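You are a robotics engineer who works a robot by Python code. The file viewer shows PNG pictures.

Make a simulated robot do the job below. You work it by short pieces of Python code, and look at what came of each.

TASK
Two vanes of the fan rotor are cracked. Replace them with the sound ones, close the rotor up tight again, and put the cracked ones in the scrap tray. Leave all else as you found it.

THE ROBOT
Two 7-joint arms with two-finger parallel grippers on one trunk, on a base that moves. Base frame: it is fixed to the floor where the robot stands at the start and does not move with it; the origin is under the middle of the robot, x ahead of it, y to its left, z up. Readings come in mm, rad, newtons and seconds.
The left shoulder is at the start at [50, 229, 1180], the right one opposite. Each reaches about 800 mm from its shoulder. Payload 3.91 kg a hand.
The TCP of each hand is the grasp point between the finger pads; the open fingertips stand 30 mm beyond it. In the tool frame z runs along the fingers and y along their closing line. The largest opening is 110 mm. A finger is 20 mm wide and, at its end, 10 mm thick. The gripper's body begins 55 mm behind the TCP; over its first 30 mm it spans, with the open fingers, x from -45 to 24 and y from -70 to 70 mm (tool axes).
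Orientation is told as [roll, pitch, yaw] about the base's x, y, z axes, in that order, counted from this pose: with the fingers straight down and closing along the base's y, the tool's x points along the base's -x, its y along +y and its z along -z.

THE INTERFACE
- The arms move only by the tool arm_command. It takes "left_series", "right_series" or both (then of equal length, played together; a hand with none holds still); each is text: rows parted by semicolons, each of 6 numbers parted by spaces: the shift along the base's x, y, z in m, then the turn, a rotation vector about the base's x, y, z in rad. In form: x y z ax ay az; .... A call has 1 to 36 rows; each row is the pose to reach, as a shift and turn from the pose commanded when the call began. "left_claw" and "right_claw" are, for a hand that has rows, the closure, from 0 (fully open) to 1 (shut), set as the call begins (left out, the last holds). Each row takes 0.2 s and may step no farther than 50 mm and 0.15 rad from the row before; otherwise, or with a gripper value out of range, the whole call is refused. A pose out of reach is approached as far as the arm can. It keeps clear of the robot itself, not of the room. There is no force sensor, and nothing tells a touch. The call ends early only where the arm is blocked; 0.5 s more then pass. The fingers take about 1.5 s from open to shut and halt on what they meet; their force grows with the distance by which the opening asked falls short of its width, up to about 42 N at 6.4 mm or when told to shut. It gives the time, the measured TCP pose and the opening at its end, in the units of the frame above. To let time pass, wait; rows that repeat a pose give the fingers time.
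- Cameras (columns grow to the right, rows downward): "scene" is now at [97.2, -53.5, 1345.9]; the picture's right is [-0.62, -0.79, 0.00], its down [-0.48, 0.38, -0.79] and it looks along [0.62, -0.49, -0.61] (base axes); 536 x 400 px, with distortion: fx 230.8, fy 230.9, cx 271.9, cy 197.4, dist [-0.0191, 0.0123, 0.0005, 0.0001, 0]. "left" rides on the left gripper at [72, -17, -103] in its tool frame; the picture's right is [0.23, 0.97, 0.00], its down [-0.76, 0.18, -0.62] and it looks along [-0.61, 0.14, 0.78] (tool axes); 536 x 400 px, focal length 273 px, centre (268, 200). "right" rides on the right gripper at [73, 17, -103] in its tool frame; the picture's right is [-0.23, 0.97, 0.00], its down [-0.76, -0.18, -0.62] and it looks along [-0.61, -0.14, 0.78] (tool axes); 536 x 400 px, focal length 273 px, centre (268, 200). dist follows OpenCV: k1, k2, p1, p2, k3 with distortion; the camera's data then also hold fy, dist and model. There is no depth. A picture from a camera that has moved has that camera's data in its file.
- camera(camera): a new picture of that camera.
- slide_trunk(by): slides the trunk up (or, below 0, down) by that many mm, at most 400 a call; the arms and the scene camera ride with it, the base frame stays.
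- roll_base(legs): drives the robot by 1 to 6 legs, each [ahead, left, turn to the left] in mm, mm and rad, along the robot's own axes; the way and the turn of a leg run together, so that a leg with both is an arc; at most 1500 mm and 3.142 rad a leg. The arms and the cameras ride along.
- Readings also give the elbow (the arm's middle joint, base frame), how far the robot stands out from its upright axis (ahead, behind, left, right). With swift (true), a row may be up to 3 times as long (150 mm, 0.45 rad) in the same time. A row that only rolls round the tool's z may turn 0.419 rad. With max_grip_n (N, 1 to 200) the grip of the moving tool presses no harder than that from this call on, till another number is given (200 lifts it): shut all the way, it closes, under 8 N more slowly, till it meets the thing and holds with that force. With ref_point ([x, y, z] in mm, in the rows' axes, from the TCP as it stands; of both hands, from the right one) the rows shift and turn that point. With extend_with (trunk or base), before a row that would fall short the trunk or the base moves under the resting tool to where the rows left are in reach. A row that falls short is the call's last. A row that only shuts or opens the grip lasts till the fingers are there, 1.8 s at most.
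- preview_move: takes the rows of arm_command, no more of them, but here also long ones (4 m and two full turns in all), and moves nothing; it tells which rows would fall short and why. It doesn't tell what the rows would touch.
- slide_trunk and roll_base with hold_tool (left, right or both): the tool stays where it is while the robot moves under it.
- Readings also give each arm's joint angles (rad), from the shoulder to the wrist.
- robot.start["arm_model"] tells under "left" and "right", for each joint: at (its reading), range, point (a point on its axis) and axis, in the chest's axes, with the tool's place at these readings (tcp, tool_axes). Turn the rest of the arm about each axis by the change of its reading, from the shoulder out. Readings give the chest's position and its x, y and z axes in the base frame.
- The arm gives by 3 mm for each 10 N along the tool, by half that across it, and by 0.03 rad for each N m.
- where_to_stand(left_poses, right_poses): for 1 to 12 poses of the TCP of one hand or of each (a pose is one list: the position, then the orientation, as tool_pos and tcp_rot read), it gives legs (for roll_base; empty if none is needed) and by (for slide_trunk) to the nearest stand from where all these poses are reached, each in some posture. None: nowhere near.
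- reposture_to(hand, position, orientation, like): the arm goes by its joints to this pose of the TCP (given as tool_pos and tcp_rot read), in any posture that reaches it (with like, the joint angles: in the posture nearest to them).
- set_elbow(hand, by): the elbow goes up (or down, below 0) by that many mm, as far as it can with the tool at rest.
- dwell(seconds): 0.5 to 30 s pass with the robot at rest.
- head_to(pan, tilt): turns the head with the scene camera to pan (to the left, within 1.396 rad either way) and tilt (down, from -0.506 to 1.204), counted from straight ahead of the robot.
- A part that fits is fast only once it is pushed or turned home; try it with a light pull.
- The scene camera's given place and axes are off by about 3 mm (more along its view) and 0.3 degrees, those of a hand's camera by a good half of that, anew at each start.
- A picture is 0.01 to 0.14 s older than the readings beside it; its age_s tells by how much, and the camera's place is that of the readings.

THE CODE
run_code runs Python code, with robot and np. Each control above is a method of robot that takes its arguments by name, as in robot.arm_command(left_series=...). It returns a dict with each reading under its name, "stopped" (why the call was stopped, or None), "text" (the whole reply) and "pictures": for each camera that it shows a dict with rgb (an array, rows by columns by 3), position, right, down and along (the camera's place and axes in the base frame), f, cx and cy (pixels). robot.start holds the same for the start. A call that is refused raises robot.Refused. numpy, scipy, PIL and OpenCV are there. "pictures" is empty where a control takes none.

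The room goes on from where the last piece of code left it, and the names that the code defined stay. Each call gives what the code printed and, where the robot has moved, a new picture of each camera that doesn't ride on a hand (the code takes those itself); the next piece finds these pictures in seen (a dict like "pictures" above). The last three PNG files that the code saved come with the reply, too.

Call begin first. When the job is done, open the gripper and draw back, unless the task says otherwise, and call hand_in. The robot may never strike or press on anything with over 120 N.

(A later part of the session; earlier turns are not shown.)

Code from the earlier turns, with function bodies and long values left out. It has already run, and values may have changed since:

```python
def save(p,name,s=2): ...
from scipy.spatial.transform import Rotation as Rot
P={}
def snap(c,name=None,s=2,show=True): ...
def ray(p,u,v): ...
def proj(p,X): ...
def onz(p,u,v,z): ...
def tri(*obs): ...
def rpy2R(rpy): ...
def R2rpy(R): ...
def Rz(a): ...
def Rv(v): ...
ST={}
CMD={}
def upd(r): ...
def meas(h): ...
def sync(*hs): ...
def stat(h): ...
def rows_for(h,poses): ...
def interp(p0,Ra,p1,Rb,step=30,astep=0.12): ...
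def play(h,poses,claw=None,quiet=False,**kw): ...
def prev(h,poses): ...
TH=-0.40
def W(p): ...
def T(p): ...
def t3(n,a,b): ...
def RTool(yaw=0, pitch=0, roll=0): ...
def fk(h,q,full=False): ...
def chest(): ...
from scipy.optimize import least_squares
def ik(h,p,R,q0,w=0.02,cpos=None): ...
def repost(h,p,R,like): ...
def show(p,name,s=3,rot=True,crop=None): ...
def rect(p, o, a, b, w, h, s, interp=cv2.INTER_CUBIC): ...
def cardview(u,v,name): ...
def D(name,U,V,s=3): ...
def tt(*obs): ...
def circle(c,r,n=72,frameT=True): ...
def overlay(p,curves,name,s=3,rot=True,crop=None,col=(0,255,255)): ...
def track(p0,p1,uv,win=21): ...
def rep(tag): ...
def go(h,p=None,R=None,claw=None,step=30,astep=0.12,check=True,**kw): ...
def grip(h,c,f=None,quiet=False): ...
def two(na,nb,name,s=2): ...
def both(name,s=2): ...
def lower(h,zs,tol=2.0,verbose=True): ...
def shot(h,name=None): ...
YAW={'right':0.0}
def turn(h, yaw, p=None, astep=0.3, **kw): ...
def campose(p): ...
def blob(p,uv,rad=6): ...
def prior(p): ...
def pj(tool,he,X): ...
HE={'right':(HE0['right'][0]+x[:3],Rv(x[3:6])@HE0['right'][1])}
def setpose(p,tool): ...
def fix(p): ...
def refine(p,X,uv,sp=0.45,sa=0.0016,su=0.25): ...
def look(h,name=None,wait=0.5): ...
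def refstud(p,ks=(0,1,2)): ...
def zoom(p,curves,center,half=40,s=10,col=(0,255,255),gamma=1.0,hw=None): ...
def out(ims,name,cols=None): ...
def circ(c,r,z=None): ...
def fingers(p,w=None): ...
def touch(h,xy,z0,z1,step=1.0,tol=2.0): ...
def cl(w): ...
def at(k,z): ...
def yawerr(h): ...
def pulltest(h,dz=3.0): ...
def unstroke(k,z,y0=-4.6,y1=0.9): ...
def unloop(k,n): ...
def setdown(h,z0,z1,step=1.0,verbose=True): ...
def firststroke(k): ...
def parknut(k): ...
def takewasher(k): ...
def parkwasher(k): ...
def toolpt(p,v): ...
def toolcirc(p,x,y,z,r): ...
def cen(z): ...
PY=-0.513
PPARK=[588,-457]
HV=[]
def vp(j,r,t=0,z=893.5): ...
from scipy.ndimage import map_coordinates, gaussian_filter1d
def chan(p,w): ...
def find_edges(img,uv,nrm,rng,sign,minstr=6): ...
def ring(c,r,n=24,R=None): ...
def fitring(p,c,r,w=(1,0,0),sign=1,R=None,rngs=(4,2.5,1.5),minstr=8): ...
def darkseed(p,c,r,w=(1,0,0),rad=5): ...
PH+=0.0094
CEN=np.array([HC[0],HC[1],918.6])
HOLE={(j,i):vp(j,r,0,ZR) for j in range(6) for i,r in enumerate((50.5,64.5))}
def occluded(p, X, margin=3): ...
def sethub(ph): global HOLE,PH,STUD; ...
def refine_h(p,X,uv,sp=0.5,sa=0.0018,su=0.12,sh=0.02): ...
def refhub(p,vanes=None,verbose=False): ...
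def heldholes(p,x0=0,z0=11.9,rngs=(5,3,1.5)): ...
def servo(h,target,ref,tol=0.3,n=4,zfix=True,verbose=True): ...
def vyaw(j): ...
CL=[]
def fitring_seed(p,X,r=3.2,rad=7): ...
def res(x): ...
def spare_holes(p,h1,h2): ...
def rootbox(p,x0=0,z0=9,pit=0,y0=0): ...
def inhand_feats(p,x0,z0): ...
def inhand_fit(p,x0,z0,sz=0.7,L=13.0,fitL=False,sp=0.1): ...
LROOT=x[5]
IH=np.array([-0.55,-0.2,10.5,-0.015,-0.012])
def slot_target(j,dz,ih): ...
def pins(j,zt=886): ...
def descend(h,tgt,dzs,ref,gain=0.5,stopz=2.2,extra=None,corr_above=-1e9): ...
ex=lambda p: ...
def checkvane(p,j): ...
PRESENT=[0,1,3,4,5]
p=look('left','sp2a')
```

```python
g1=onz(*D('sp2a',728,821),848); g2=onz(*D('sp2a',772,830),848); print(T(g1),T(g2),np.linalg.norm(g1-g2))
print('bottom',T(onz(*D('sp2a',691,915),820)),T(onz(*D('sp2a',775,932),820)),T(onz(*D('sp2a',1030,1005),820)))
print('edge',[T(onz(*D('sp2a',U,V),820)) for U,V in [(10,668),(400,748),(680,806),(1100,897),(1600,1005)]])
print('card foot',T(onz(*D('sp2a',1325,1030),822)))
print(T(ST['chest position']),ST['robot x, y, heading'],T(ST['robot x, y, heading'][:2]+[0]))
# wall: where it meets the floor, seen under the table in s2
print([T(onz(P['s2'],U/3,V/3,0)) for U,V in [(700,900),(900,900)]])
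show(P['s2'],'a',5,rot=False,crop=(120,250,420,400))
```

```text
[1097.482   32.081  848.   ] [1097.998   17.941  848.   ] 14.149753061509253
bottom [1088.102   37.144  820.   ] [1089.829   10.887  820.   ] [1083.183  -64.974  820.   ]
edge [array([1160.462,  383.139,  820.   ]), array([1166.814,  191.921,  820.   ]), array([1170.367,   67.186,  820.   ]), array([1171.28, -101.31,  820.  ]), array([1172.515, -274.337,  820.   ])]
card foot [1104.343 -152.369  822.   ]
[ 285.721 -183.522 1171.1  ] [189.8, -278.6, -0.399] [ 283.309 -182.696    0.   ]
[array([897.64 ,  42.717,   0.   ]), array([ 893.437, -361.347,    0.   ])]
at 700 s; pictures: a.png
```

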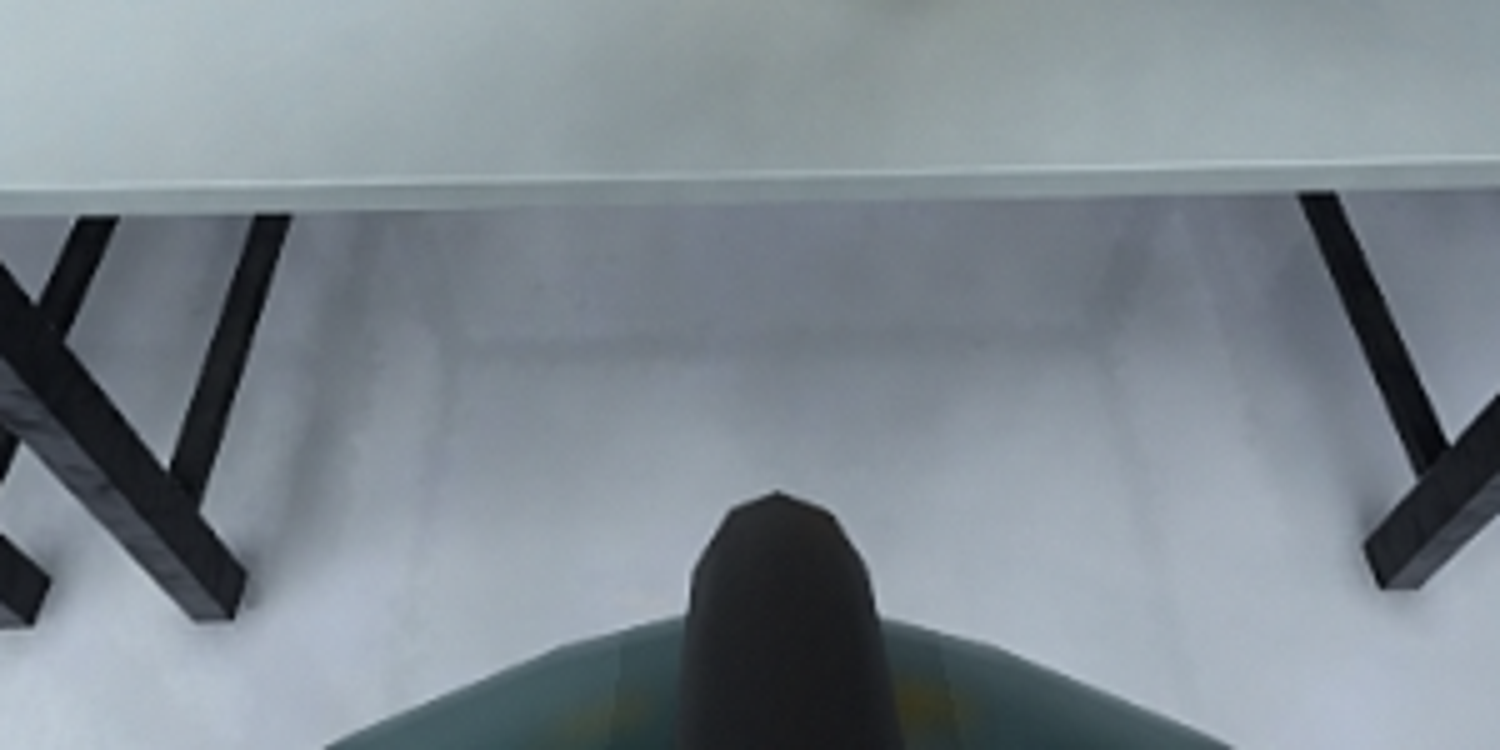

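```python
go('left',W([820,40,1020]),RTool(-0.6,0.2),quiet=True)
go('left',W([800,40,1020]),RTool(-np.pi/2,0),quiet=True); stat('left')
go('right',W([620,-470,1080]),RTool(-0.3),quiet=True); YAW['right']=-0.3
r=upd(robot.roll_base(legs=[[-5,85,0],[0,0,-0.8]],hold_tool='left')); print(r['text']); sync()
print(T(ST['chest position']))
```

```text
left pos [751.7, -274.0, 1019.7] rot [0.004, 0.001, -1.969] w 32.4 q [1.539, 0.738, -1.408, 1.543, 1.541, -1.71, -0.771] elb [623.9, -5.7, 1167.5] t 704.3 stopped: None
time_s: 714.6
left_tool_pos: [751.4, -273.8, 1019.8]
left_tcp_rot: [-0.001, -0.004, -1.969]
left_grip_width: 32.4
left_joint angles: [1.543, 1.895, -1.391, 2.159, 1.663, -1.689, -0.501]
left_elbow: [703.5, 22.2, 1173.6]
right_tool_pos: [73.1, -615.5, 1079.7]
right_tcp_rot: [0.002, -0.004, -1.502]
right_grip_width: 30.3
right_joint angles: [1.698, 1.265, -1.323, 2.218, -1.316, 1.836, -1.845]
right_elbow: [-202.7, -536.7, 1186.0]
trunk travel left (down, up): [-386.0, 117.0]
robot x, y, heading: [220.9, -199.8, -1.195]
stands out: [382.0, 295.0, 586.0, 583.0]
chest position: [219.5, -199.6, 1165.5]
chest axes: [[0.3642, -0.9313, -0.0001], [0.9313, 0.3642, 0.0], [0.0001, -0.0001, 1.0]]
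head pan, tilt: [0.0, 0.658]
[ 279.901  -98.366 1165.5  ]
at 715 s; pictures: scene
```

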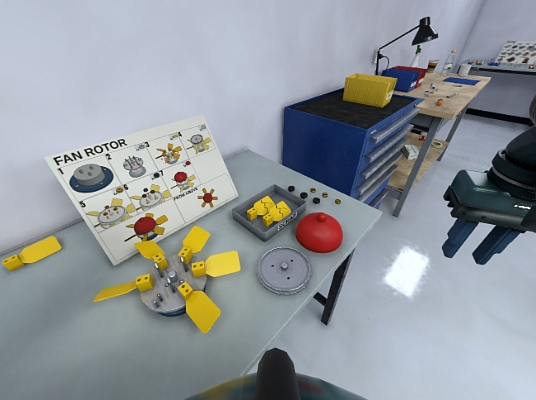

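```python
upd(robot.head_to(pan=0.8,tilt=0.6))
gc=(g1+g2)/2; ysp=-1.535; TL=0.2
Rg=RTool(ysp,0,TL); zt=Rg[:,2]
root_mid=np.array([gc[0],gc[1],836.])
tg=root_mid-zt*21
print(T(tg),prev('left',[(W([1000,25,960]),Rg),(tg-zt*70,Rg),(tg,Rg)]))
go('left',W([1000,25,960]),Rg,claw=cl(42)); go('left',tg-zt*65,Rg,step=15)
p=look('left','sp2b'); overlay(p,[circ(g1,3.1),circ(g2,3.1)],'a',2,col=(0,0,255))
```

```text
[1093.571   24.862  856.581] every row is in reach
left pos [931.4, -367.0, 959.5] rot [0.2, 0.001, -1.937] w 42.6 q [1.403, 1.499, -1.452, 1.442, 1.422, -1.382, -0.78] elb [749.5, -90.0, 1161.6] t 718.2 stopped: None
   err [ 0.604 -0.608 -0.5  ] [ 0.001 -0.    -0.002]
left pos [1004.6, -397.4, 919.9] rot [0.2, -0.001, -1.937] w 42.6 q [1.379, 1.225, -1.506, 0.892, 1.494, -1.267, -1.054] elb [759.9, -171.0, 1144.2] t 719.7 stopped: None
   err [-0.26   0.958 -0.386] [-0.001  0.    -0.002]
at 720 s; pictures: scene, a.png
```

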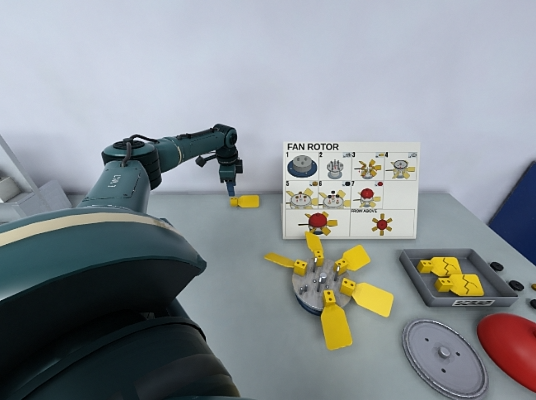

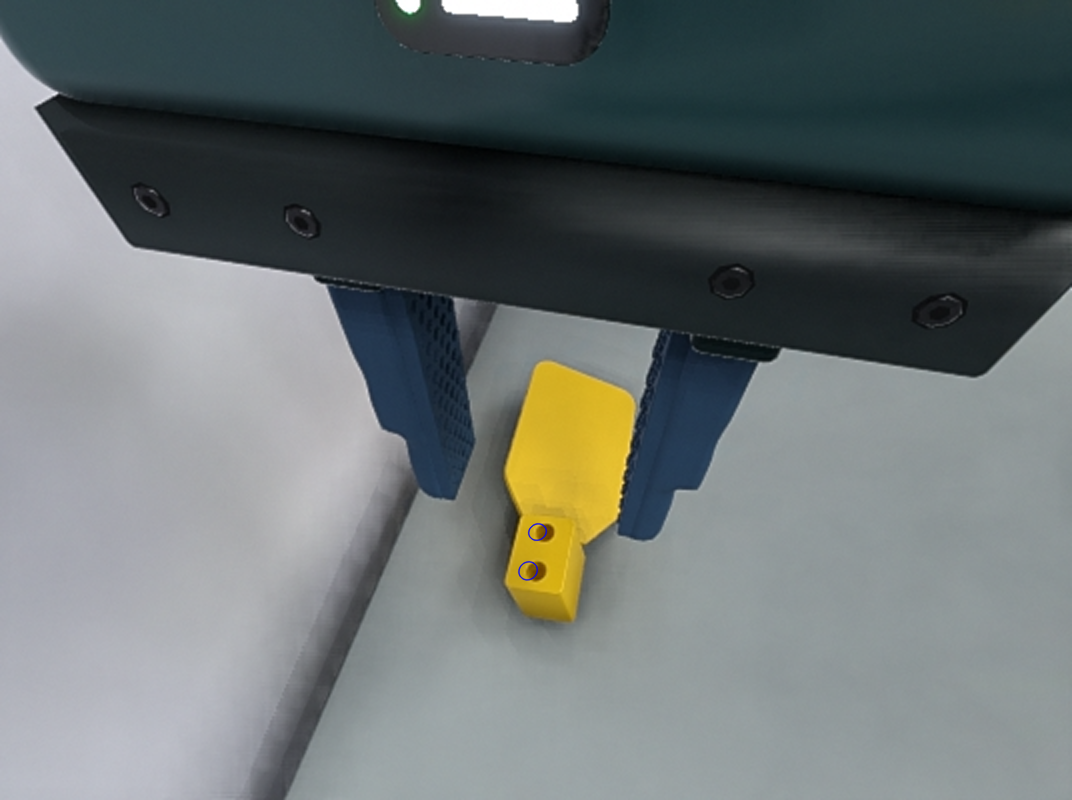

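```python
a=onz(*D('sp2b',536,571,2),848); b=onz(*D('sp2b',544,532,2),848)
g1,g2=spare_holes(P['sp2b'],a,b); print(T(g1),T(g2),np.linalg.norm(g1-g2))
gc=(g1+g2)/2; ysp=np.arctan2(*T(g2-g1)[[1,0]]); print(ysp)
TL=0.08; Rg=RTool(ysp,0,TL); zt=Rg[:,2]
tg=np.array([gc[0],gc[1],836.])-zt*21.5
t=prev('left',[(tg-zt*40,Rg),(tg,Rg)]); print(t, ik('left',tg,Rg,ST['left_joint angles']))
assert 'every row' in t
go('left',tg-zt*35,Rg,step=10,claw=cl(36)); p=look('left'); print([T(x) for x in spare_holes(p,g1,g2)],T(p['tool'][0]-p['cmd'][0]))
go('left',tg,step=8); p0=look('left')
out([zoom(q,rootbox(q,0,9.5),(268,165),60,5,hw=50,col=(0,0,255)) for q in (p,p0)],'z1')
```

```text
[1094.642   31.733  848.   ] [1095.249   17.753  848.   ] 13.992638427533747
-1.5273677851105913
every row is in reach (array([ 1.273,  0.855, -1.421,  0.164,  1.605, -1.287, -1.437]), np.float64(0.008910513143992993), np.float64(1.8088527408917714e-05), array([ 783.312,   29.72 , 1106.636]))
left pos [1014.7, -400.9, 893.0] rot [0.083, 0.001, -1.93] w 36.4 q [1.339, 1.023, -1.478, 0.485, 1.583, -1.335, -1.272] elb [754.0, -231.1, 1126.4] t 721.3 stopped: None
   err [0.784 1.126 0.681] [-0.    -0.003 -0.003]
[array([1094.851,   32.148,  848.   ]), array([1095.558,   18.144,  848.   ])] [0.003 0.549 0.559]
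left pos [1017.8, -402.5, 858.9] rot [0.085, 0.001, -1.93] w 36.4 q [1.271, 0.895, -1.442, 0.244, 1.613, -1.281, -1.396] elb [736.1, -267.3, 1108.5] t 723.2 stopped: None
   err [1.263 0.503 1.469] [-0.001 -0.005 -0.003]
at 724 s; pictures: scene, z1.png
```

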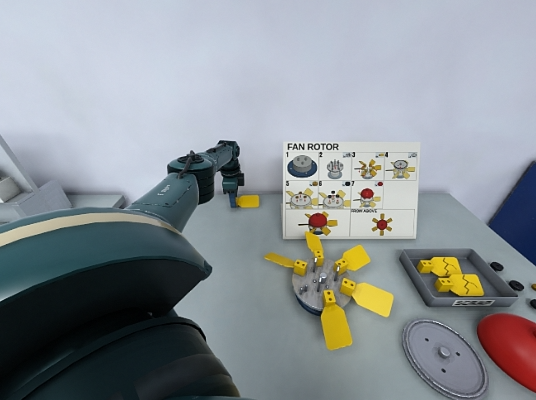

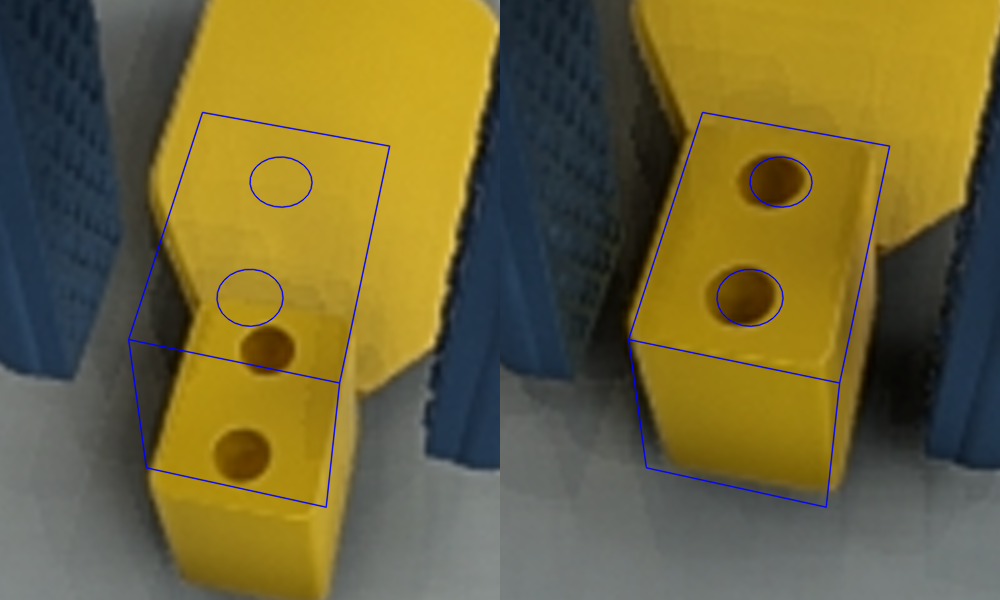

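```python
grip('left',1.0); p1=look('left','s2_grip')
go('left',tg-zt*40,step=8,quiet=True); p2=look('left','s2_up')
go('left',W([1000,30,980]),RTool(-np.pi/2),step=15,quiet=True); go('left',W([800,40,1020]),step=20)
p3=look('left','s2_air')
for q in (p1,p2,p3): print(inhand_fit(q,0,10,L=LROOT,sz=1.0))
x=inhand_fit(p3,0,10,L=LROOT,sz=1.0)
out([zoom(q,rootbox(q,x[0],x[2],x[3],x[1]),(268,165),55,5,hw=40,col=(0,0,255)) for q in (p1,p2,p3)],'z1')
```

```text
left width 19.5 err [0.943 1.27  1.269] None
left pos [753.6, -274.4, 1020.4] rot [0.005, -0.003, -1.968] w 19.5 q [1.527, 1.894, -1.37, 2.155, 1.669, -1.691, -0.501] elb [701.5, 20.9, 1172.3] t 732.0 stopped: None
   err [1.174 0.292 0.4  ] [-0.005 -0.003  0.003]
[-0.693 -0.125  9.819 -0.033 -0.004 13.506]
[-0.889 -0.037 10.16  -0.033 -0.002 13.505]
[-0.883 -0.04  10.066 -0.033  0.004 13.505]
at 732 s; pictures: scene, z1.png
```

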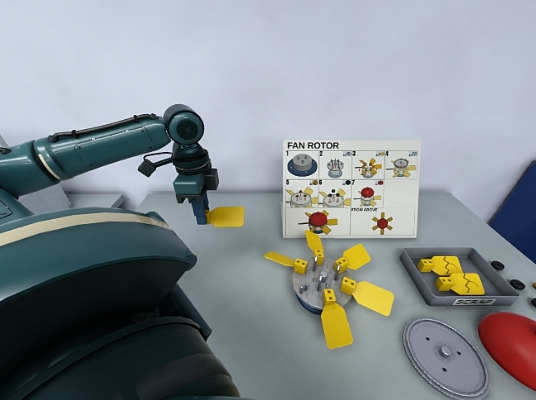

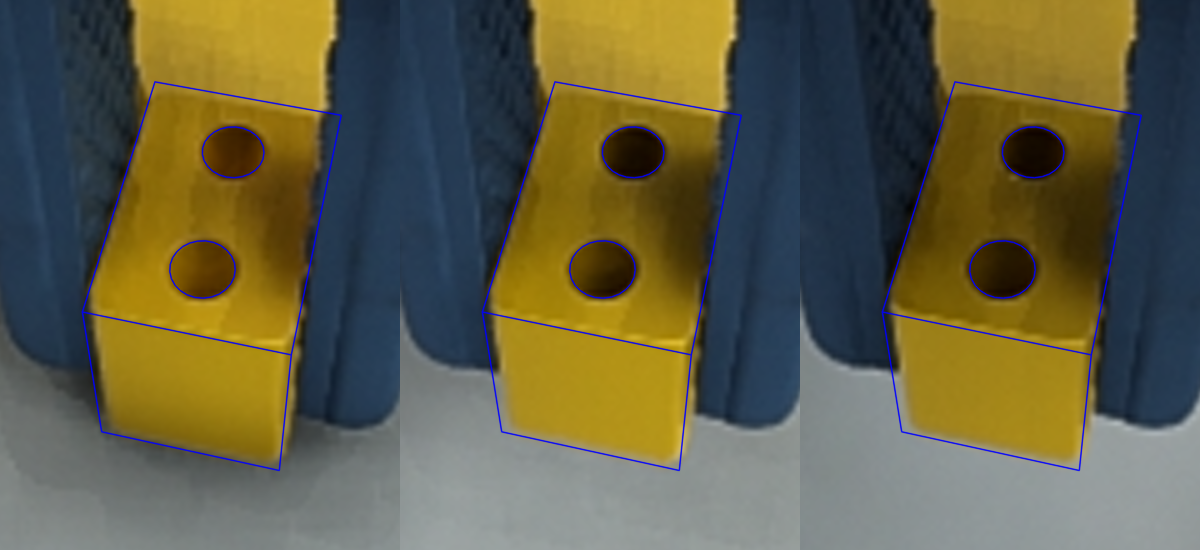

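```python
r=upd(robot.roll_base(legs=[[0,0,0.796],[3,-85,0]],hold_tool='left')); sync(); print(r['stopped'],T(ST['chest position']),ST['robot x, y, heading'])
upd(robot.head_to(pan=0,tilt=0.66))
def recal(h,n=8):
    p0,R_=CMD[h]; E=[];A=[]
    for i in range(n):
        d=np.array([[4,0,0],[0,4,0],[-4,0,0],[0,-4,0],[0,0,4],[3,3,0],[0,0,-4],[0,0,0]][i%8],float)
        go(h,p0+d,R_,quiet=True); E.append(meas(h)[0]-CMD[h][0]); A.append(yawerr(h))
    CMD[h]=(CMD[h][0]+np.mean(E,0),Rv(np.mean(A,0))@CMD[h][1]); print('recal',np.mean(E,0),np.mean(A,0))
recal('left')
go('left',W([800,40,1020]),RTool(-np.pi/2),quiet=True); YAW['left']=-np.pi/2
go('right',W([640,-520,1080]),RTool(-0.5),quiet=True); YAW['right']=-0.5
turn('left',-2.6,W([700,-100,1020])); turn('left',-3.6,astep=0.15); turn('left',vyaw(2),vp(2,57,0,1010)); stat('left')
p=look('left'); IH=inhand_fit(p,-0.8,10.1,L=LROOT,sz=0.6)[:5]; print(IH)
tp,tR=slot_target(2,48,IH); go('left',tp,tR,step=15)
p=refhub(look('left'),verbose=True)
out([zoom(p,pins(2)+rootbox(p,IH[0],IH[2],IH[3],IH[1])+[circ(X,3.2) for k_,X in HOLE.items() if k_[0] in PRESENT],(268,130),85,5,hw=130,col=(0,0,255))],'z1')
```

```text
None [ 280.706 -180.648 1173.4  ] [187.5, -279.9, -0.411]
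recal [-1.1   -1.212  0.125] [ 0.002 -0.001  0.   ]
left pos [570.0, -445.8, 1009.9] rot [-0.004, 0.003, 1.727] w 19.4 q [1.497, 0.255, -1.408, 1.696, 1.513, -1.723, -2.714] elb [628.9, -156.7, 1155.8] t 754.0 stopped: None
[-1.27   0.125 10.567 -0.027 -0.003]
left pos [569.1, -445.8, 952.5] rot [0.003, 0.027, 1.729] w 19.4 q [1.396, 0.279, -1.473, 1.714, 1.401, -1.616, -2.721] elb [626.6, -145.9, 1122.4] t 755.6 stopped: None
   err [ 0.311 -0.142 -0.197] [-0.001  0.003  0.003]
n 4 rms 0.1 hub 0.0338 true-cmd [0.715 0.369 0.144] [-0.462  0.396  3.414]
at 756 s; pictures: scene, z1.png
```

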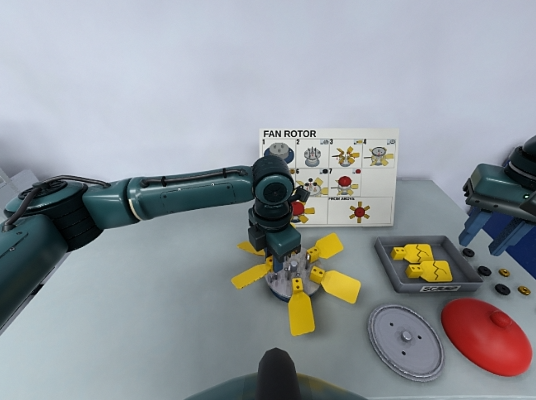

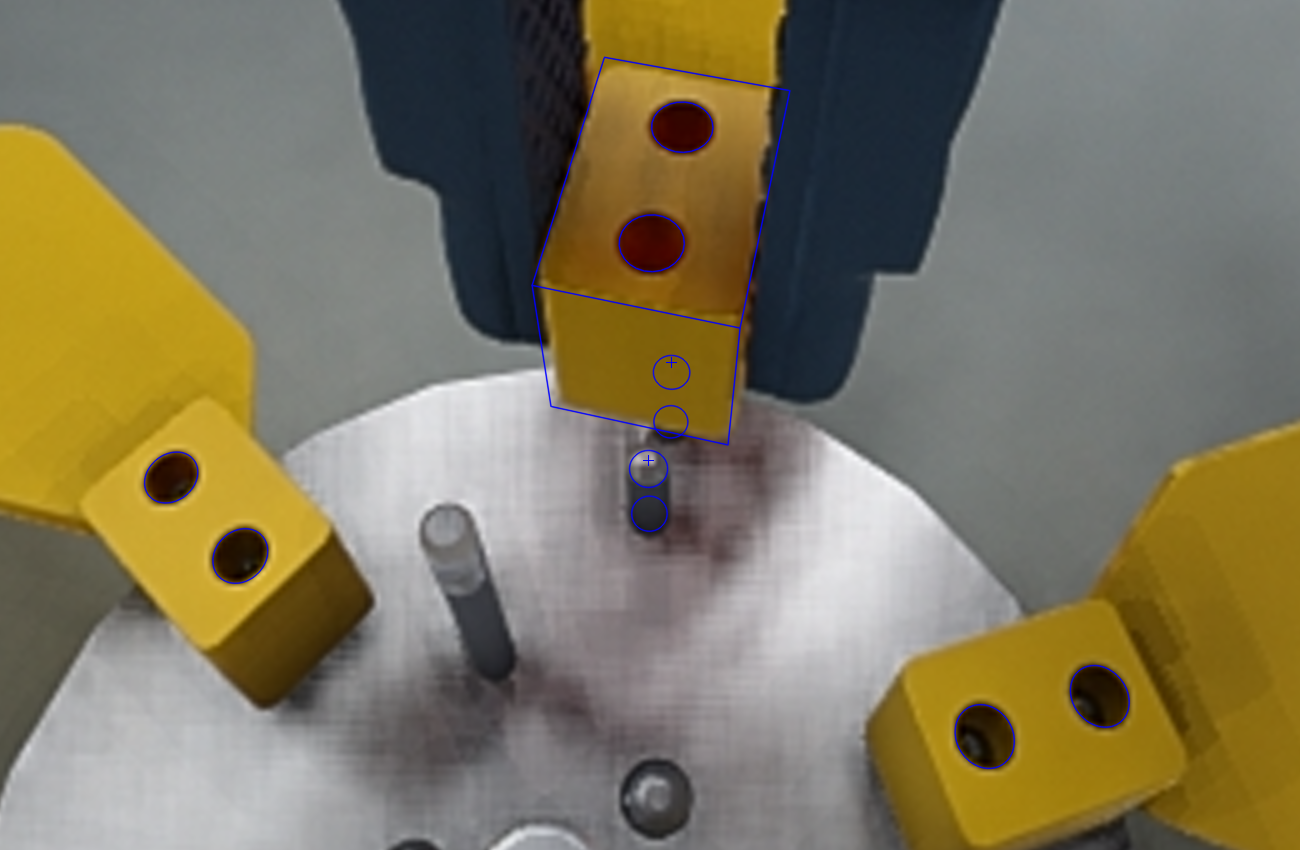

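```python
IH=np.array([-1.0,0.0,10.3,-0.03,-0.002])
tp,tR=slot_target(2,29,IH); go('left',tp-(p['tool'][0]-p['cmd'][0]),tR,quiet=True,step=6)
p,ok=descend('left',lambda dz:slot_target(2,dz,IH),[29,27.5,26,24.5,23],refhub,extra=ex,gain=0.6)
e=slot_target(2,23,IH)[0]-p['tool'][0]
assert np.linalg.norm(e[:2])<0.8
p,ok=descend('left',lambda dz:slot_target(2,dz,IH),[23,21,19,17,15,12,9,6,3,1],refhub,extra=ex,gain=0.4)
out([zoom(p,pins(2)+rootbox(p,IH[0],IH[2],IH[3],IH[1]),(268,150),70,5,hw=50,col=(0,0,255))],'z1')
```

```text
29 n 4 err [ 0.365 -1.29   0.342] hub 0.0333 meas-cmd z -0.7 [-1.173  0.118 10.436 -0.024 -0.002]
27.5 n 4 err [ 0.371 -0.12  -0.147] hub 0.0334 meas-cmd z 1.4 [-1.194  0.124 10.462 -0.025 -0.001]
26 n 4 err [ 0.314 -0.225  0.137] hub 0.033 meas-cmd z -0.3 [-1.18   0.117 10.442 -0.025 -0.001]
24.5 n 4 err [ 0.313 -0.153 -0.373] hub 0.0338 meas-cmd z 0.8 [-1.173  0.126 10.436 -0.026  0.   ]
23 n 4 err [0.368 0.921 0.276] hub 0.0333 meas-cmd z -0.4 [-1.148  0.124 10.402 -0.025  0.001]
Traceback (most recent call last):
  File "code75", line 6, in <module>
    assert np.linalg.norm(e[:2])<0.8
           ^^^^^^^^^^^^^^^^^^^^^^^^^
AssertionError
at 762 s; pictures: scene
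```

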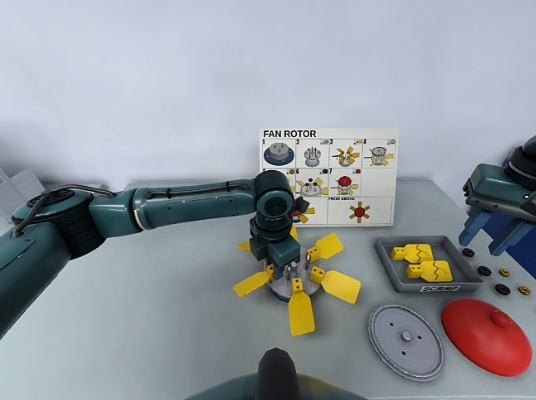

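```python
def center(h,tgt,ref,tol=0.5,n=8,gain=0.5):
    for i in range(n):
        p=ref(look(h)); e=tgt()[0]-p['tool'][0]; print('  center',p.get('n'),T(e))
        if np.linalg.norm(e[:2])<tol: return p,True
        e[2]=0; go(h,CMD[h][0]+gain*e,quiet=True)
    return p,False
p,ok=center('left',lambda:slot_target(2,23,IH),refhub)
assert ok
p,ok=descend('left',lambda dz:slot_target(2,dz,IH),[23,21,19,17,15,12,9,6,3,1],refhub,extra=ex,gain=0.4)
out([zoom(p,pins(2)+rootbox(p,IH[0],IH[2],IH[3],IH[1]),(268,150),70,5,hw=50,col=(0,0,255))],'z1')
```

```text
center 4 [0.305 0.81  0.291]
  center 4 [0.285 0.794 0.281]
  center 4 [-0.775  0.876 -0.765]
  center 4 [-0.785 -0.174  0.388]
  center 4 [-0.811 -0.124  0.338]
  center 4 [ 0.194 -0.167  0.489]
23 n 4 err [ 0.171 -0.205  0.501] hub 0.0334 meas-cmd z -0.7 [-1.109  0.11  10.341 -0.025  0.   ]
21 n 4 err [ 0.144 -0.177  0.578] hub 0.0334 meas-cmd z 0.3 [-1.087  0.108 10.315 -0.024 -0.   ]
19 n 4 err [ 0.154 -0.122  0.183] hub 0.0334 meas-cmd z 0.1 [-1.101  0.11  10.334 -0.024  0.   ]
17 n 4 err [ 0.458 -0.053  0.159] hub 0.0372 meas-cmd z -0.6 [-1.075  0.095 10.293 -0.024 -0.   ]
15 n 4 err [ 0.349 -0.117  0.379] hub 0.0369 meas-cmd z 0.3 [-1.116  0.108 10.355 -0.024 -0.   ]
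12 n 4 err [0.35  0.006 0.126] hub 0.0367 meas-cmd z 0.3 [-1.138  0.116 10.394 -0.025  0.001]
9 n 4 err [0.316 0.054 0.265] hub 0.0368 meas-cmd z 0.1 [-1.126  0.102 10.363 -0.023 -0.001]
6 n 4 err [ 0.33   0.074 -0.578] hub 0.0368 meas-cmd z 0.1 [-1.089  0.095 10.31  -0.023 -0.002]
3 n 4 err [-0.228  0.089  0.201] hub 0.0357 meas-cmd z -0.4 [-1.086  0.088 10.301 -0.022 -0.003]
1 n 4 err [-0.202  0.022  0.363] hub 0.0364 meas-cmd z 0.1 [-1.113  0.091 10.362 -0.025 -0.002]
at 776 s; pictures: scene, z1.png
```

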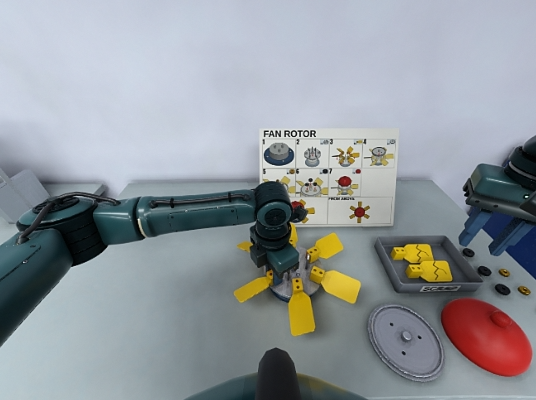

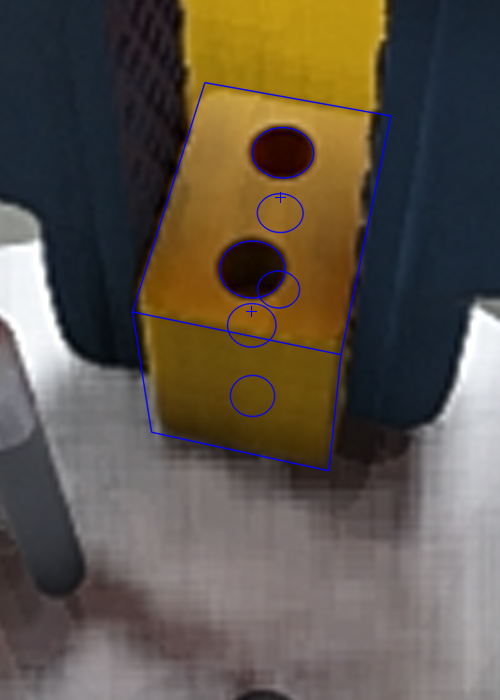

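```python
p,ok=descend('left',lambda dz:slot_target(2,dz,IH),[1,-1,-3,-4.5],refhub,extra=ex,gain=0.2,stopz=3.5)
go('left',CMD['left'][0]+[0,0,3.5],quiet=True)
grip('left',cl(32))
go('left',CMD['left'][0]+[0,0,60],quiet=True,step=10)
p=refhub(look('left'),verbose=True); print(checkvane(p,2))
go('left',vp(2,57,0,1040),RTool(vyaw(2)),quiet=True,claw=0.0); YAW['left']=vyaw(2)
turn('left',-1.52,W([727,-250,1085]))
p=refhub(look('left','six'),verbose=True); print([checkvane(p,j) for j in range(6)]); show(p,'a',3)
PRESENT=[0,1,2,3,4,5]
```

```text
1 n 4 err [-0.21   0.068  0.3  ] hub 0.0366 meas-cmd z 0.2 [-1.156  0.099 10.428 -0.026 -0.003]
-1 n 4 err [-0.202  0.071 -0.234] hub 0.0367 meas-cmd z 1.5 [-1.285  0.124 10.628 -0.027 -0.001]
-3 n 4 err [-0.346  0.151 -2.082] hub 0.0342 meas-cmd z 3.4 [-1.232  0.116 10.538 -0.028 -0.001]
-4.5 n 4 err [-0.498  0.351 -3.346] hub 0.0332 meas-cmd z 4.7 [-1.287  0.13  10.624 -0.029 -0.001]
left width 32.2 err [-0.373 -1.062  0.619] None
n 4 rms 0.09 hub 0.0224 true-cmd [-0.467 -0.351 -0.45 ] [ 1.147 -3.28   1.219]
[array([-0.21,  0.12]), array([-0.09, -0.05])]
n 9 rms 0.07 hub 0.024 true-cmd [ 0.374  0.73  -0.313] [ 1.807  3.441 -1.925]
[[array([0.04, 0.08]), array([-0.05, -0.14])], [array([-0.04,  0.04]), None], [None, None], [array([-0.03, -0.01]), array([ 0.02, -0.06])], [array([-0.04,  0.16]), array([ 0.06, -0.09])], [array([0.08, 0.08]), array([-0.02, -0.02])]]
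at 789 s; pictures: scene, a.png
```

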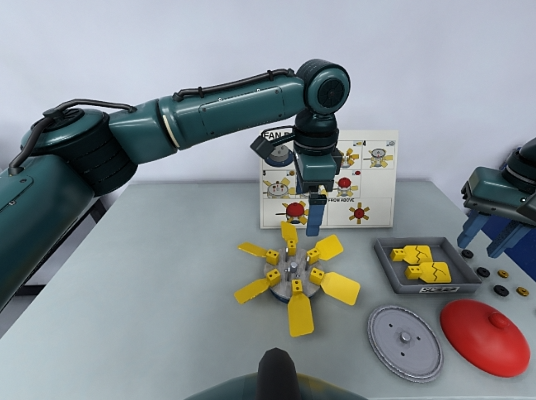

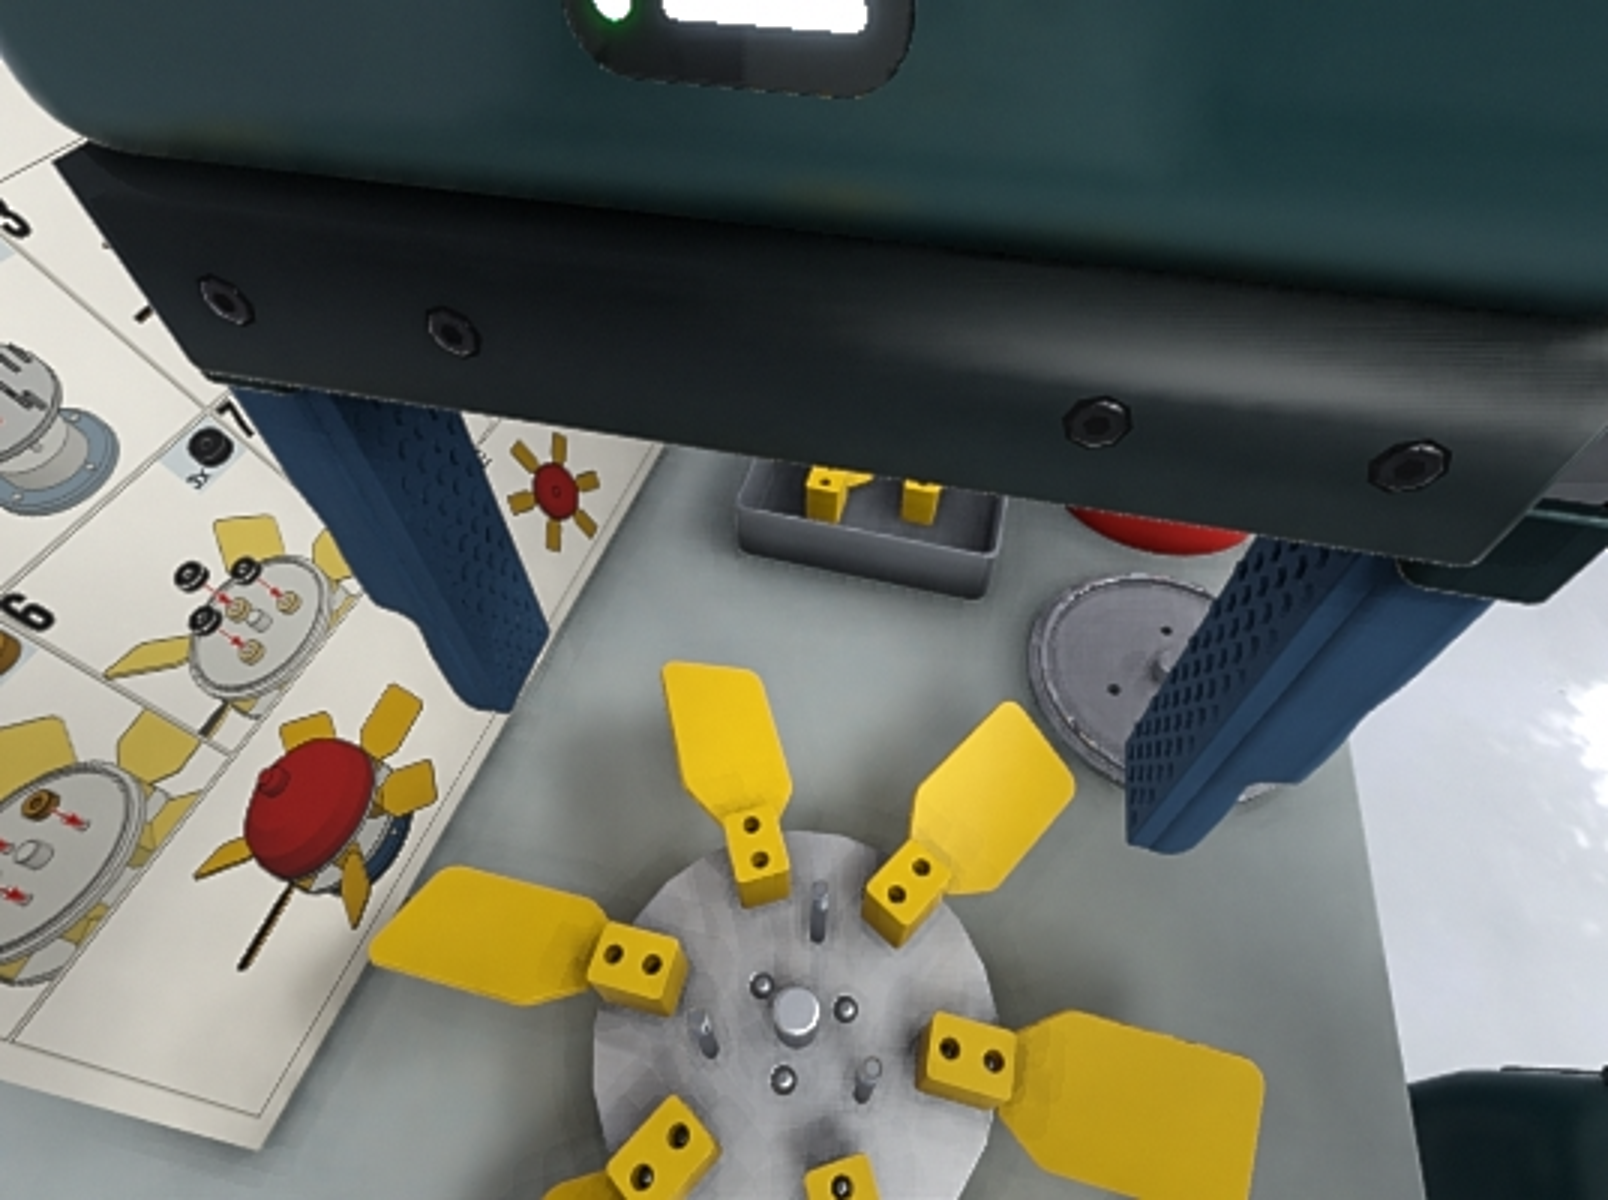

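```python
def blade_edge_pts(b):
    a0,r1,w,r2,c,th,ang,zc=b; pts=[];nr=[]
    for sg in (1,-1):
        for f in np.linspace(0.35,0.8,3):
            pts.append([70.5+(r1-70.5)*f,sg*(a0+(w-a0)*f)]); n=np.array([-(w-a0),sg*(r1-70.5)]); nr.append(n/np.linalg.norm(n))
        for f in np.linspace(0.12,0.95,9): pts.append([r1+(r2-c-r1)*f,sg*w]); nr.append([0,sg])
        for t in np.radians([25,65]): pts.append([r2-c+c*np.cos(t),sg*(w-c+c*np.sin(t))]); nr.append([np.cos(t),sg*np.sin(t)])
    for f in np.linspace(-0.95,0.95,8): pts.append([r2,f*(w-c)]); nr.append([1,0])
    pts=np.array(pts);nr=np.array(nr,float)
    eu=np.array([1.,0,0]); ev=np.array([0,np.cos(ang),np.sin(ang)]); en=np.cross(eu,ev)
    X=pts[:,:1]*eu+pts[:,1:]*ev+[0,0,zc]; N=nr[:,:1]*eu+nr[:,1:]*ev
    return X,N,np.cross(en,N),en*th/2
def blade_world(b,ph,c=None):
    X,N,Tg,h=blade_edge_pts(b); c=CEN if c is None else c; o=[[],[],[],[]]
    for j in range(6):
        R=Rz(ph+j*np.pi/3); o[0].append(X@R.T+[c[0],c[1],0]); o[1].append(N@R.T); o[2].append(Tg@R.T); o[3].append(np.tile(R@h,(len(X),1)))
    return [np.vstack(k) for k in o]
def blade_sil(b,ph,campos):
    X,N,Tg,h=blade_world(b,ph); v=campos-X
    sg=np.sign(np.sum(v*h,1))*np.where(np.sum(v*N,1)>0,-1,1)
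    return X+h*sg[:,None],N,Tg,sg
def blade_obs(p,b,ph,rng,discs):
    X,N,Tg,sg=blade_sil(b,ph,p['position']); he=HE[p['h']]
    zc=(X-p['position'])@p['along']; uv=proj(p,X); t=proj(p,X+Tg*0.5)-uv; t/=np.linalg.norm(t,axis=1)[:,None]
    n=np.stack([t[:,1],-t[:,0]],1); n*=np.sign(np.sum(n*(proj(p,X+N*0.5)-uv),1))[:,None]
    ok=(zc>30)&(uv[:,0]>8)&(uv[:,0]<528)&(uv[:,1]>8)&(uv[:,1]<260)
    for c,r in discs:
        s=(c[2]-p['position'][2])/(X[:,2]-p['position'][2]); q=p['position']+(X-p['position'])*s[:,None]
        ok&=np.hypot(q[:,0]-c[0],q[:,1]-c[1])>r
    img=chan(p,(0.5,0.5,-1)); idx=np.where(ok)[0]
    e,ok2,st=find_edges(img,uv[idx],n[idx],rng,-1,14)
    col=lambda q: np.stack([map_coordinates(p['rgb'][...,k].astype(float),[q[:,1]-.5,q[:,0]-.5],order=1) for k in range(3)],1)
    ci,co=col(e-3*n[idx]),col(e+3*n[idx])
    ok2&=((ci[:,0]+ci[:,1])/2-ci[:,2]>45)&(abs((co[:,0]+co[:,1])/2-co[:,2])<16)&(co.mean(1)>60)
    return idx[ok2],e[ok2],n[idx][ok2],sg[idx[ok2]]
VIEWS=[]
ph_now=PH
for q in HV+[P['six'],P['hub1']]+[fix(c_) for c_ in CL]:
    sethub(TH+0.025); pres=PRESENT; q=refhub(q,[0,1,3,4])
    if q['n']>=4: VIEWS.append((q,PH))
sethub(ph_now)
BL=np.array([13,88,25,155,7,3,0.52,880.]); 
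for rng in (7,4,2.5,2):
    OB=[blade_obs(q,BL,ph,rng,[]) for q,ph in VIEWS]
    def res(b):
        r=[]
        for (q,ph),(idx,e,n,sg) in zip(VIEWS,OB):
            X,N,Tg,h=blade_world(b,ph); r.append(np.sum((proj(q,X[idx]+h[idx]*sg[:,None])-e)*n,1))
        return np.concatenate(r)/0.3
    BL=least_squares(res,BL,loss='cauchy',x_scale=[1,1,1,1,1,1,.03,1]).x; r=res(BL)*.3; print(BL,len(r),np.median(abs(r)))
q,ph=VIEWS[9]; X=blade_sil(BL,ph,q['position'])[0]
out([zoom(q,[x[None] for x in X],(268,95),95,3,hw=200,col=(255,0,0))],'z1')
```

```text
[ 12.135  87.151  24.783 149.269  13.468   0.661   0.498 878.924] 1779 0.2641661309773973
[ 11.951  87.239  24.852 149.096   9.906   1.26    0.514 878.881] 1987 0.2394259801646032
[ 11.91   87.27   24.852 149.04    8.544   1.454   0.519 878.836] 1969 0.24508769746945214
[ 11.891  87.281  24.853 149.026   8.373   1.516   0.52  878.817] 1959 0.24585640813592058
at 789 s; pictures: z1.png
```

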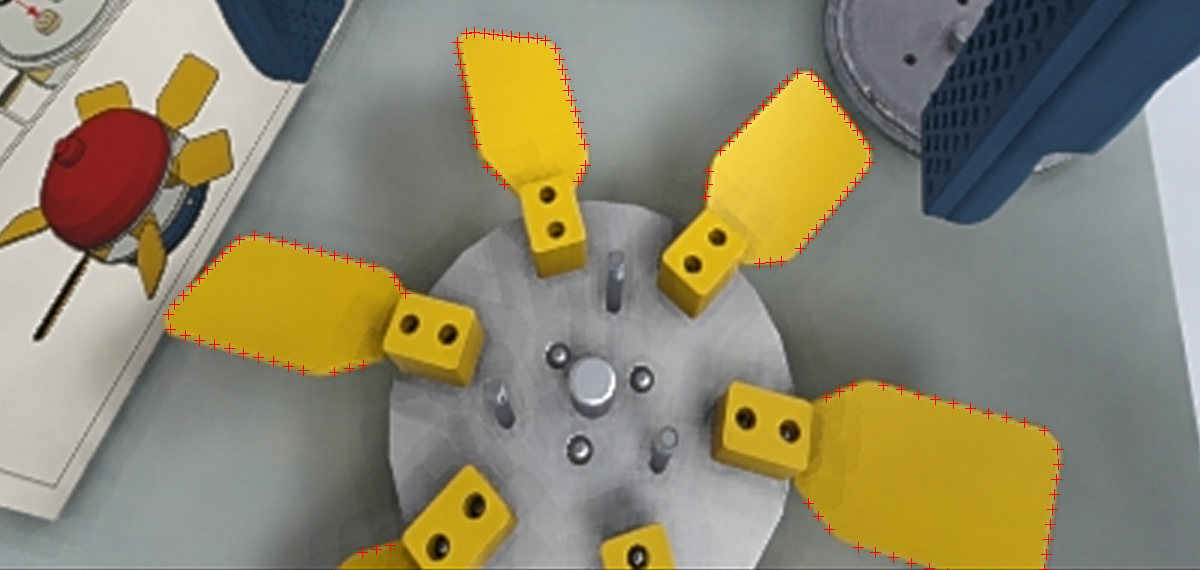

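```python
def refblade(p,discs=None,verbose=False,rngs=(5,2.5,2),sh=0.02,sp=0.6):
    t0=prior(p['raw']); d=np.zeros(7); ph0=PH; setpose(p,t0)
    for rng in rngs:
        ds=discs(p) if discs else [(cen(899),76)]
        idx,e,n,sg=blade_obs(p,BL,ph0+d[6],rng,ds); p['n']=len(idx)
        if len(idx)<15: return p
        X,N,Tg,h=blade_world(BL,ph0); X=X[idx]+h[idx]*sg[:,None]
        def f(d): return np.r_[d[:3]/sp,d[3:6]/0.0018,d[6]/sh,np.sum((pj((t0[0]+d[:3],Rv(d[3:6])@t0[1]),HE[p['h']],(X-CEN)@Rz(d[6]).T+CEN)-e)*n,1)/0.5]
        d=least_squares(f,d,x_scale=[1,1,1,.003,.003,.003,.003],loss='soft_l1').x
        setpose(p,(t0[0]+d[:3],Rv(d[3:6])@t0[1]))
    p['res']=f(d)[7:]*.5; sethub(ph0+d[6]); p['PH']=PH; p['edges']=e
    if verbose: print('n',p['n'],'med',np.round(np.median(abs(p['res'])),2),'hub',round(PH-TH,4),'true-cmd',T(p['tool'][0]-p['cmd'][0]),1000*Rot.from_matrix(p['tool'][1]@p['cmd'][1].T).as_rotvec())
    return p
platedisc=lambda p:[(toolpt(p,[0,0,32]),76),(toolpt(p,[0,0,38]),76)]
ph_now=PH
def plateholes(p,ang0,z0=32.4,x0=0):
    o=[]
    for k,a in enumerate(np.radians([30,-90,150])):
        X=toolpt(p,Rz(-(a+ang0))@np.array([-31.,0,0])+[x0,0,z0])
        f=fitring(p,X,3.6,w=(.33,.33,.33),rngs=(4,2.5,1.5),minstr=5); o.append((X,f))
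    return o
for n in ('pl_seat','pl_941','pl_951','pl_956','pl_962','pl_975'):
    q=refblade(P[n],platedisc,verbose=True); print('   centre in tool',q['tool'][1].T@(CEN-q['tool'][0]), [None if f is None else (np.round(f[0],2),round(f[2],2)) for X,f in plateholes(q,0.513+0.02)])
sethub(ph_now)
q=P['pl_962']; im=zoom(q,[x[None] for x in blade_sil(BL,q['PH'],q['position'])[0]],(268,120),120,2,hw=268,col=(255,0,0)); out([im],'z1')
go('left',W([727,-100,1050]),RTool(-1.52,0.3),quiet=True); go('left',W([722,-60,965]),RTool(-1.52,1.0),quiet=True)
go('right',W([640,-480,1040]),quiet=True); recal('right')
go('right',W(PPARK+[950]),RTool(PY),claw=cl(30)); YAW['right']=PY
p=look('right','pl_pick'); show(p,'a',2)
```

```text
n 63 med 0.19 hub 0.0198 true-cmd [ 2.223 -0.1   -2.628] [-0.584  1.959 -1.139]
   centre in tool [ 2.334 -0.488 10.775] [(array([317.52, 165.55]), np.float64(0.62)), None, (array([251.01,  98.35]), np.float64(0.75))]
n 67 med 0.3 hub 0.0212 true-cmd [ 2.205 -0.142  0.369] [-2.305  0.465 -0.646]
   centre in tool [ 2.382 -0.423 22.766] [(array([317.71, 165.03]), np.float64(0.66)), None, (array([250.35,  98.89]), np.float64(0.53))]
n 70 med 0.28 hub 0.0216 true-cmd [ 1.423  0.172 -0.506] [-2.542  0.123 -0.556]
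   centre in tool [ 1.574 -0.299 31.892] [(array([317.43, 165.61]), np.float64(0.88)), None, (array([250.98,  98.04]), np.float64(1.0))]
n 70 med 0.3 hub 0.0216 true-cmd [ 1.661  0.013 -0.837] [-2.662  0.03  -0.619]
   centre in tool [ 1.874 -0.27  36.559] [(array([317.56, 165.4 ]), np.float64(0.88)), None, (array([251.02,  98.27]), np.float64(1.0))]
n 66 med 0.25 hub 0.0207 true-cmd [ 1.759 -0.094 -0.698] [-2.66   0.11  -1.267]
   centre in tool [ 2.022 -0.214 42.699] [(array([317.53, 165.46]), np.float64(0.84)), None, (array([251.01,  98.3 ]), np.float64(1.0))]
n 63 med 0.24 hub 0.0211 true-cmd [ 1.61  -0.337 -0.607] [-3.3   -0.125 -0.795]
   centre in tool [ 2.074  0.106 55.787] [(array([317.52, 165.39]), np.float64(0.84)), None, (array([251.01,  98.2 ]), np.float64(1.0))]
recal [-1.046 -0.938 -1.037] [-0.001 -0.004 -0.002]
right pos [364.4, -650.8, 950.1] rot [-0.004, 0.002, -0.908] w 30.3 q [1.283, 1.307, -1.426, 2.368, -1.716, 1.534, -1.587] elb [111.6, -814.2, 1157.0] t 798.1 stopped: None
   err [ 0.78  -0.897  0.1  ] [-0.001  0.004  0.005]
at 799 s; pictures: scene, z1.png, a.png
```

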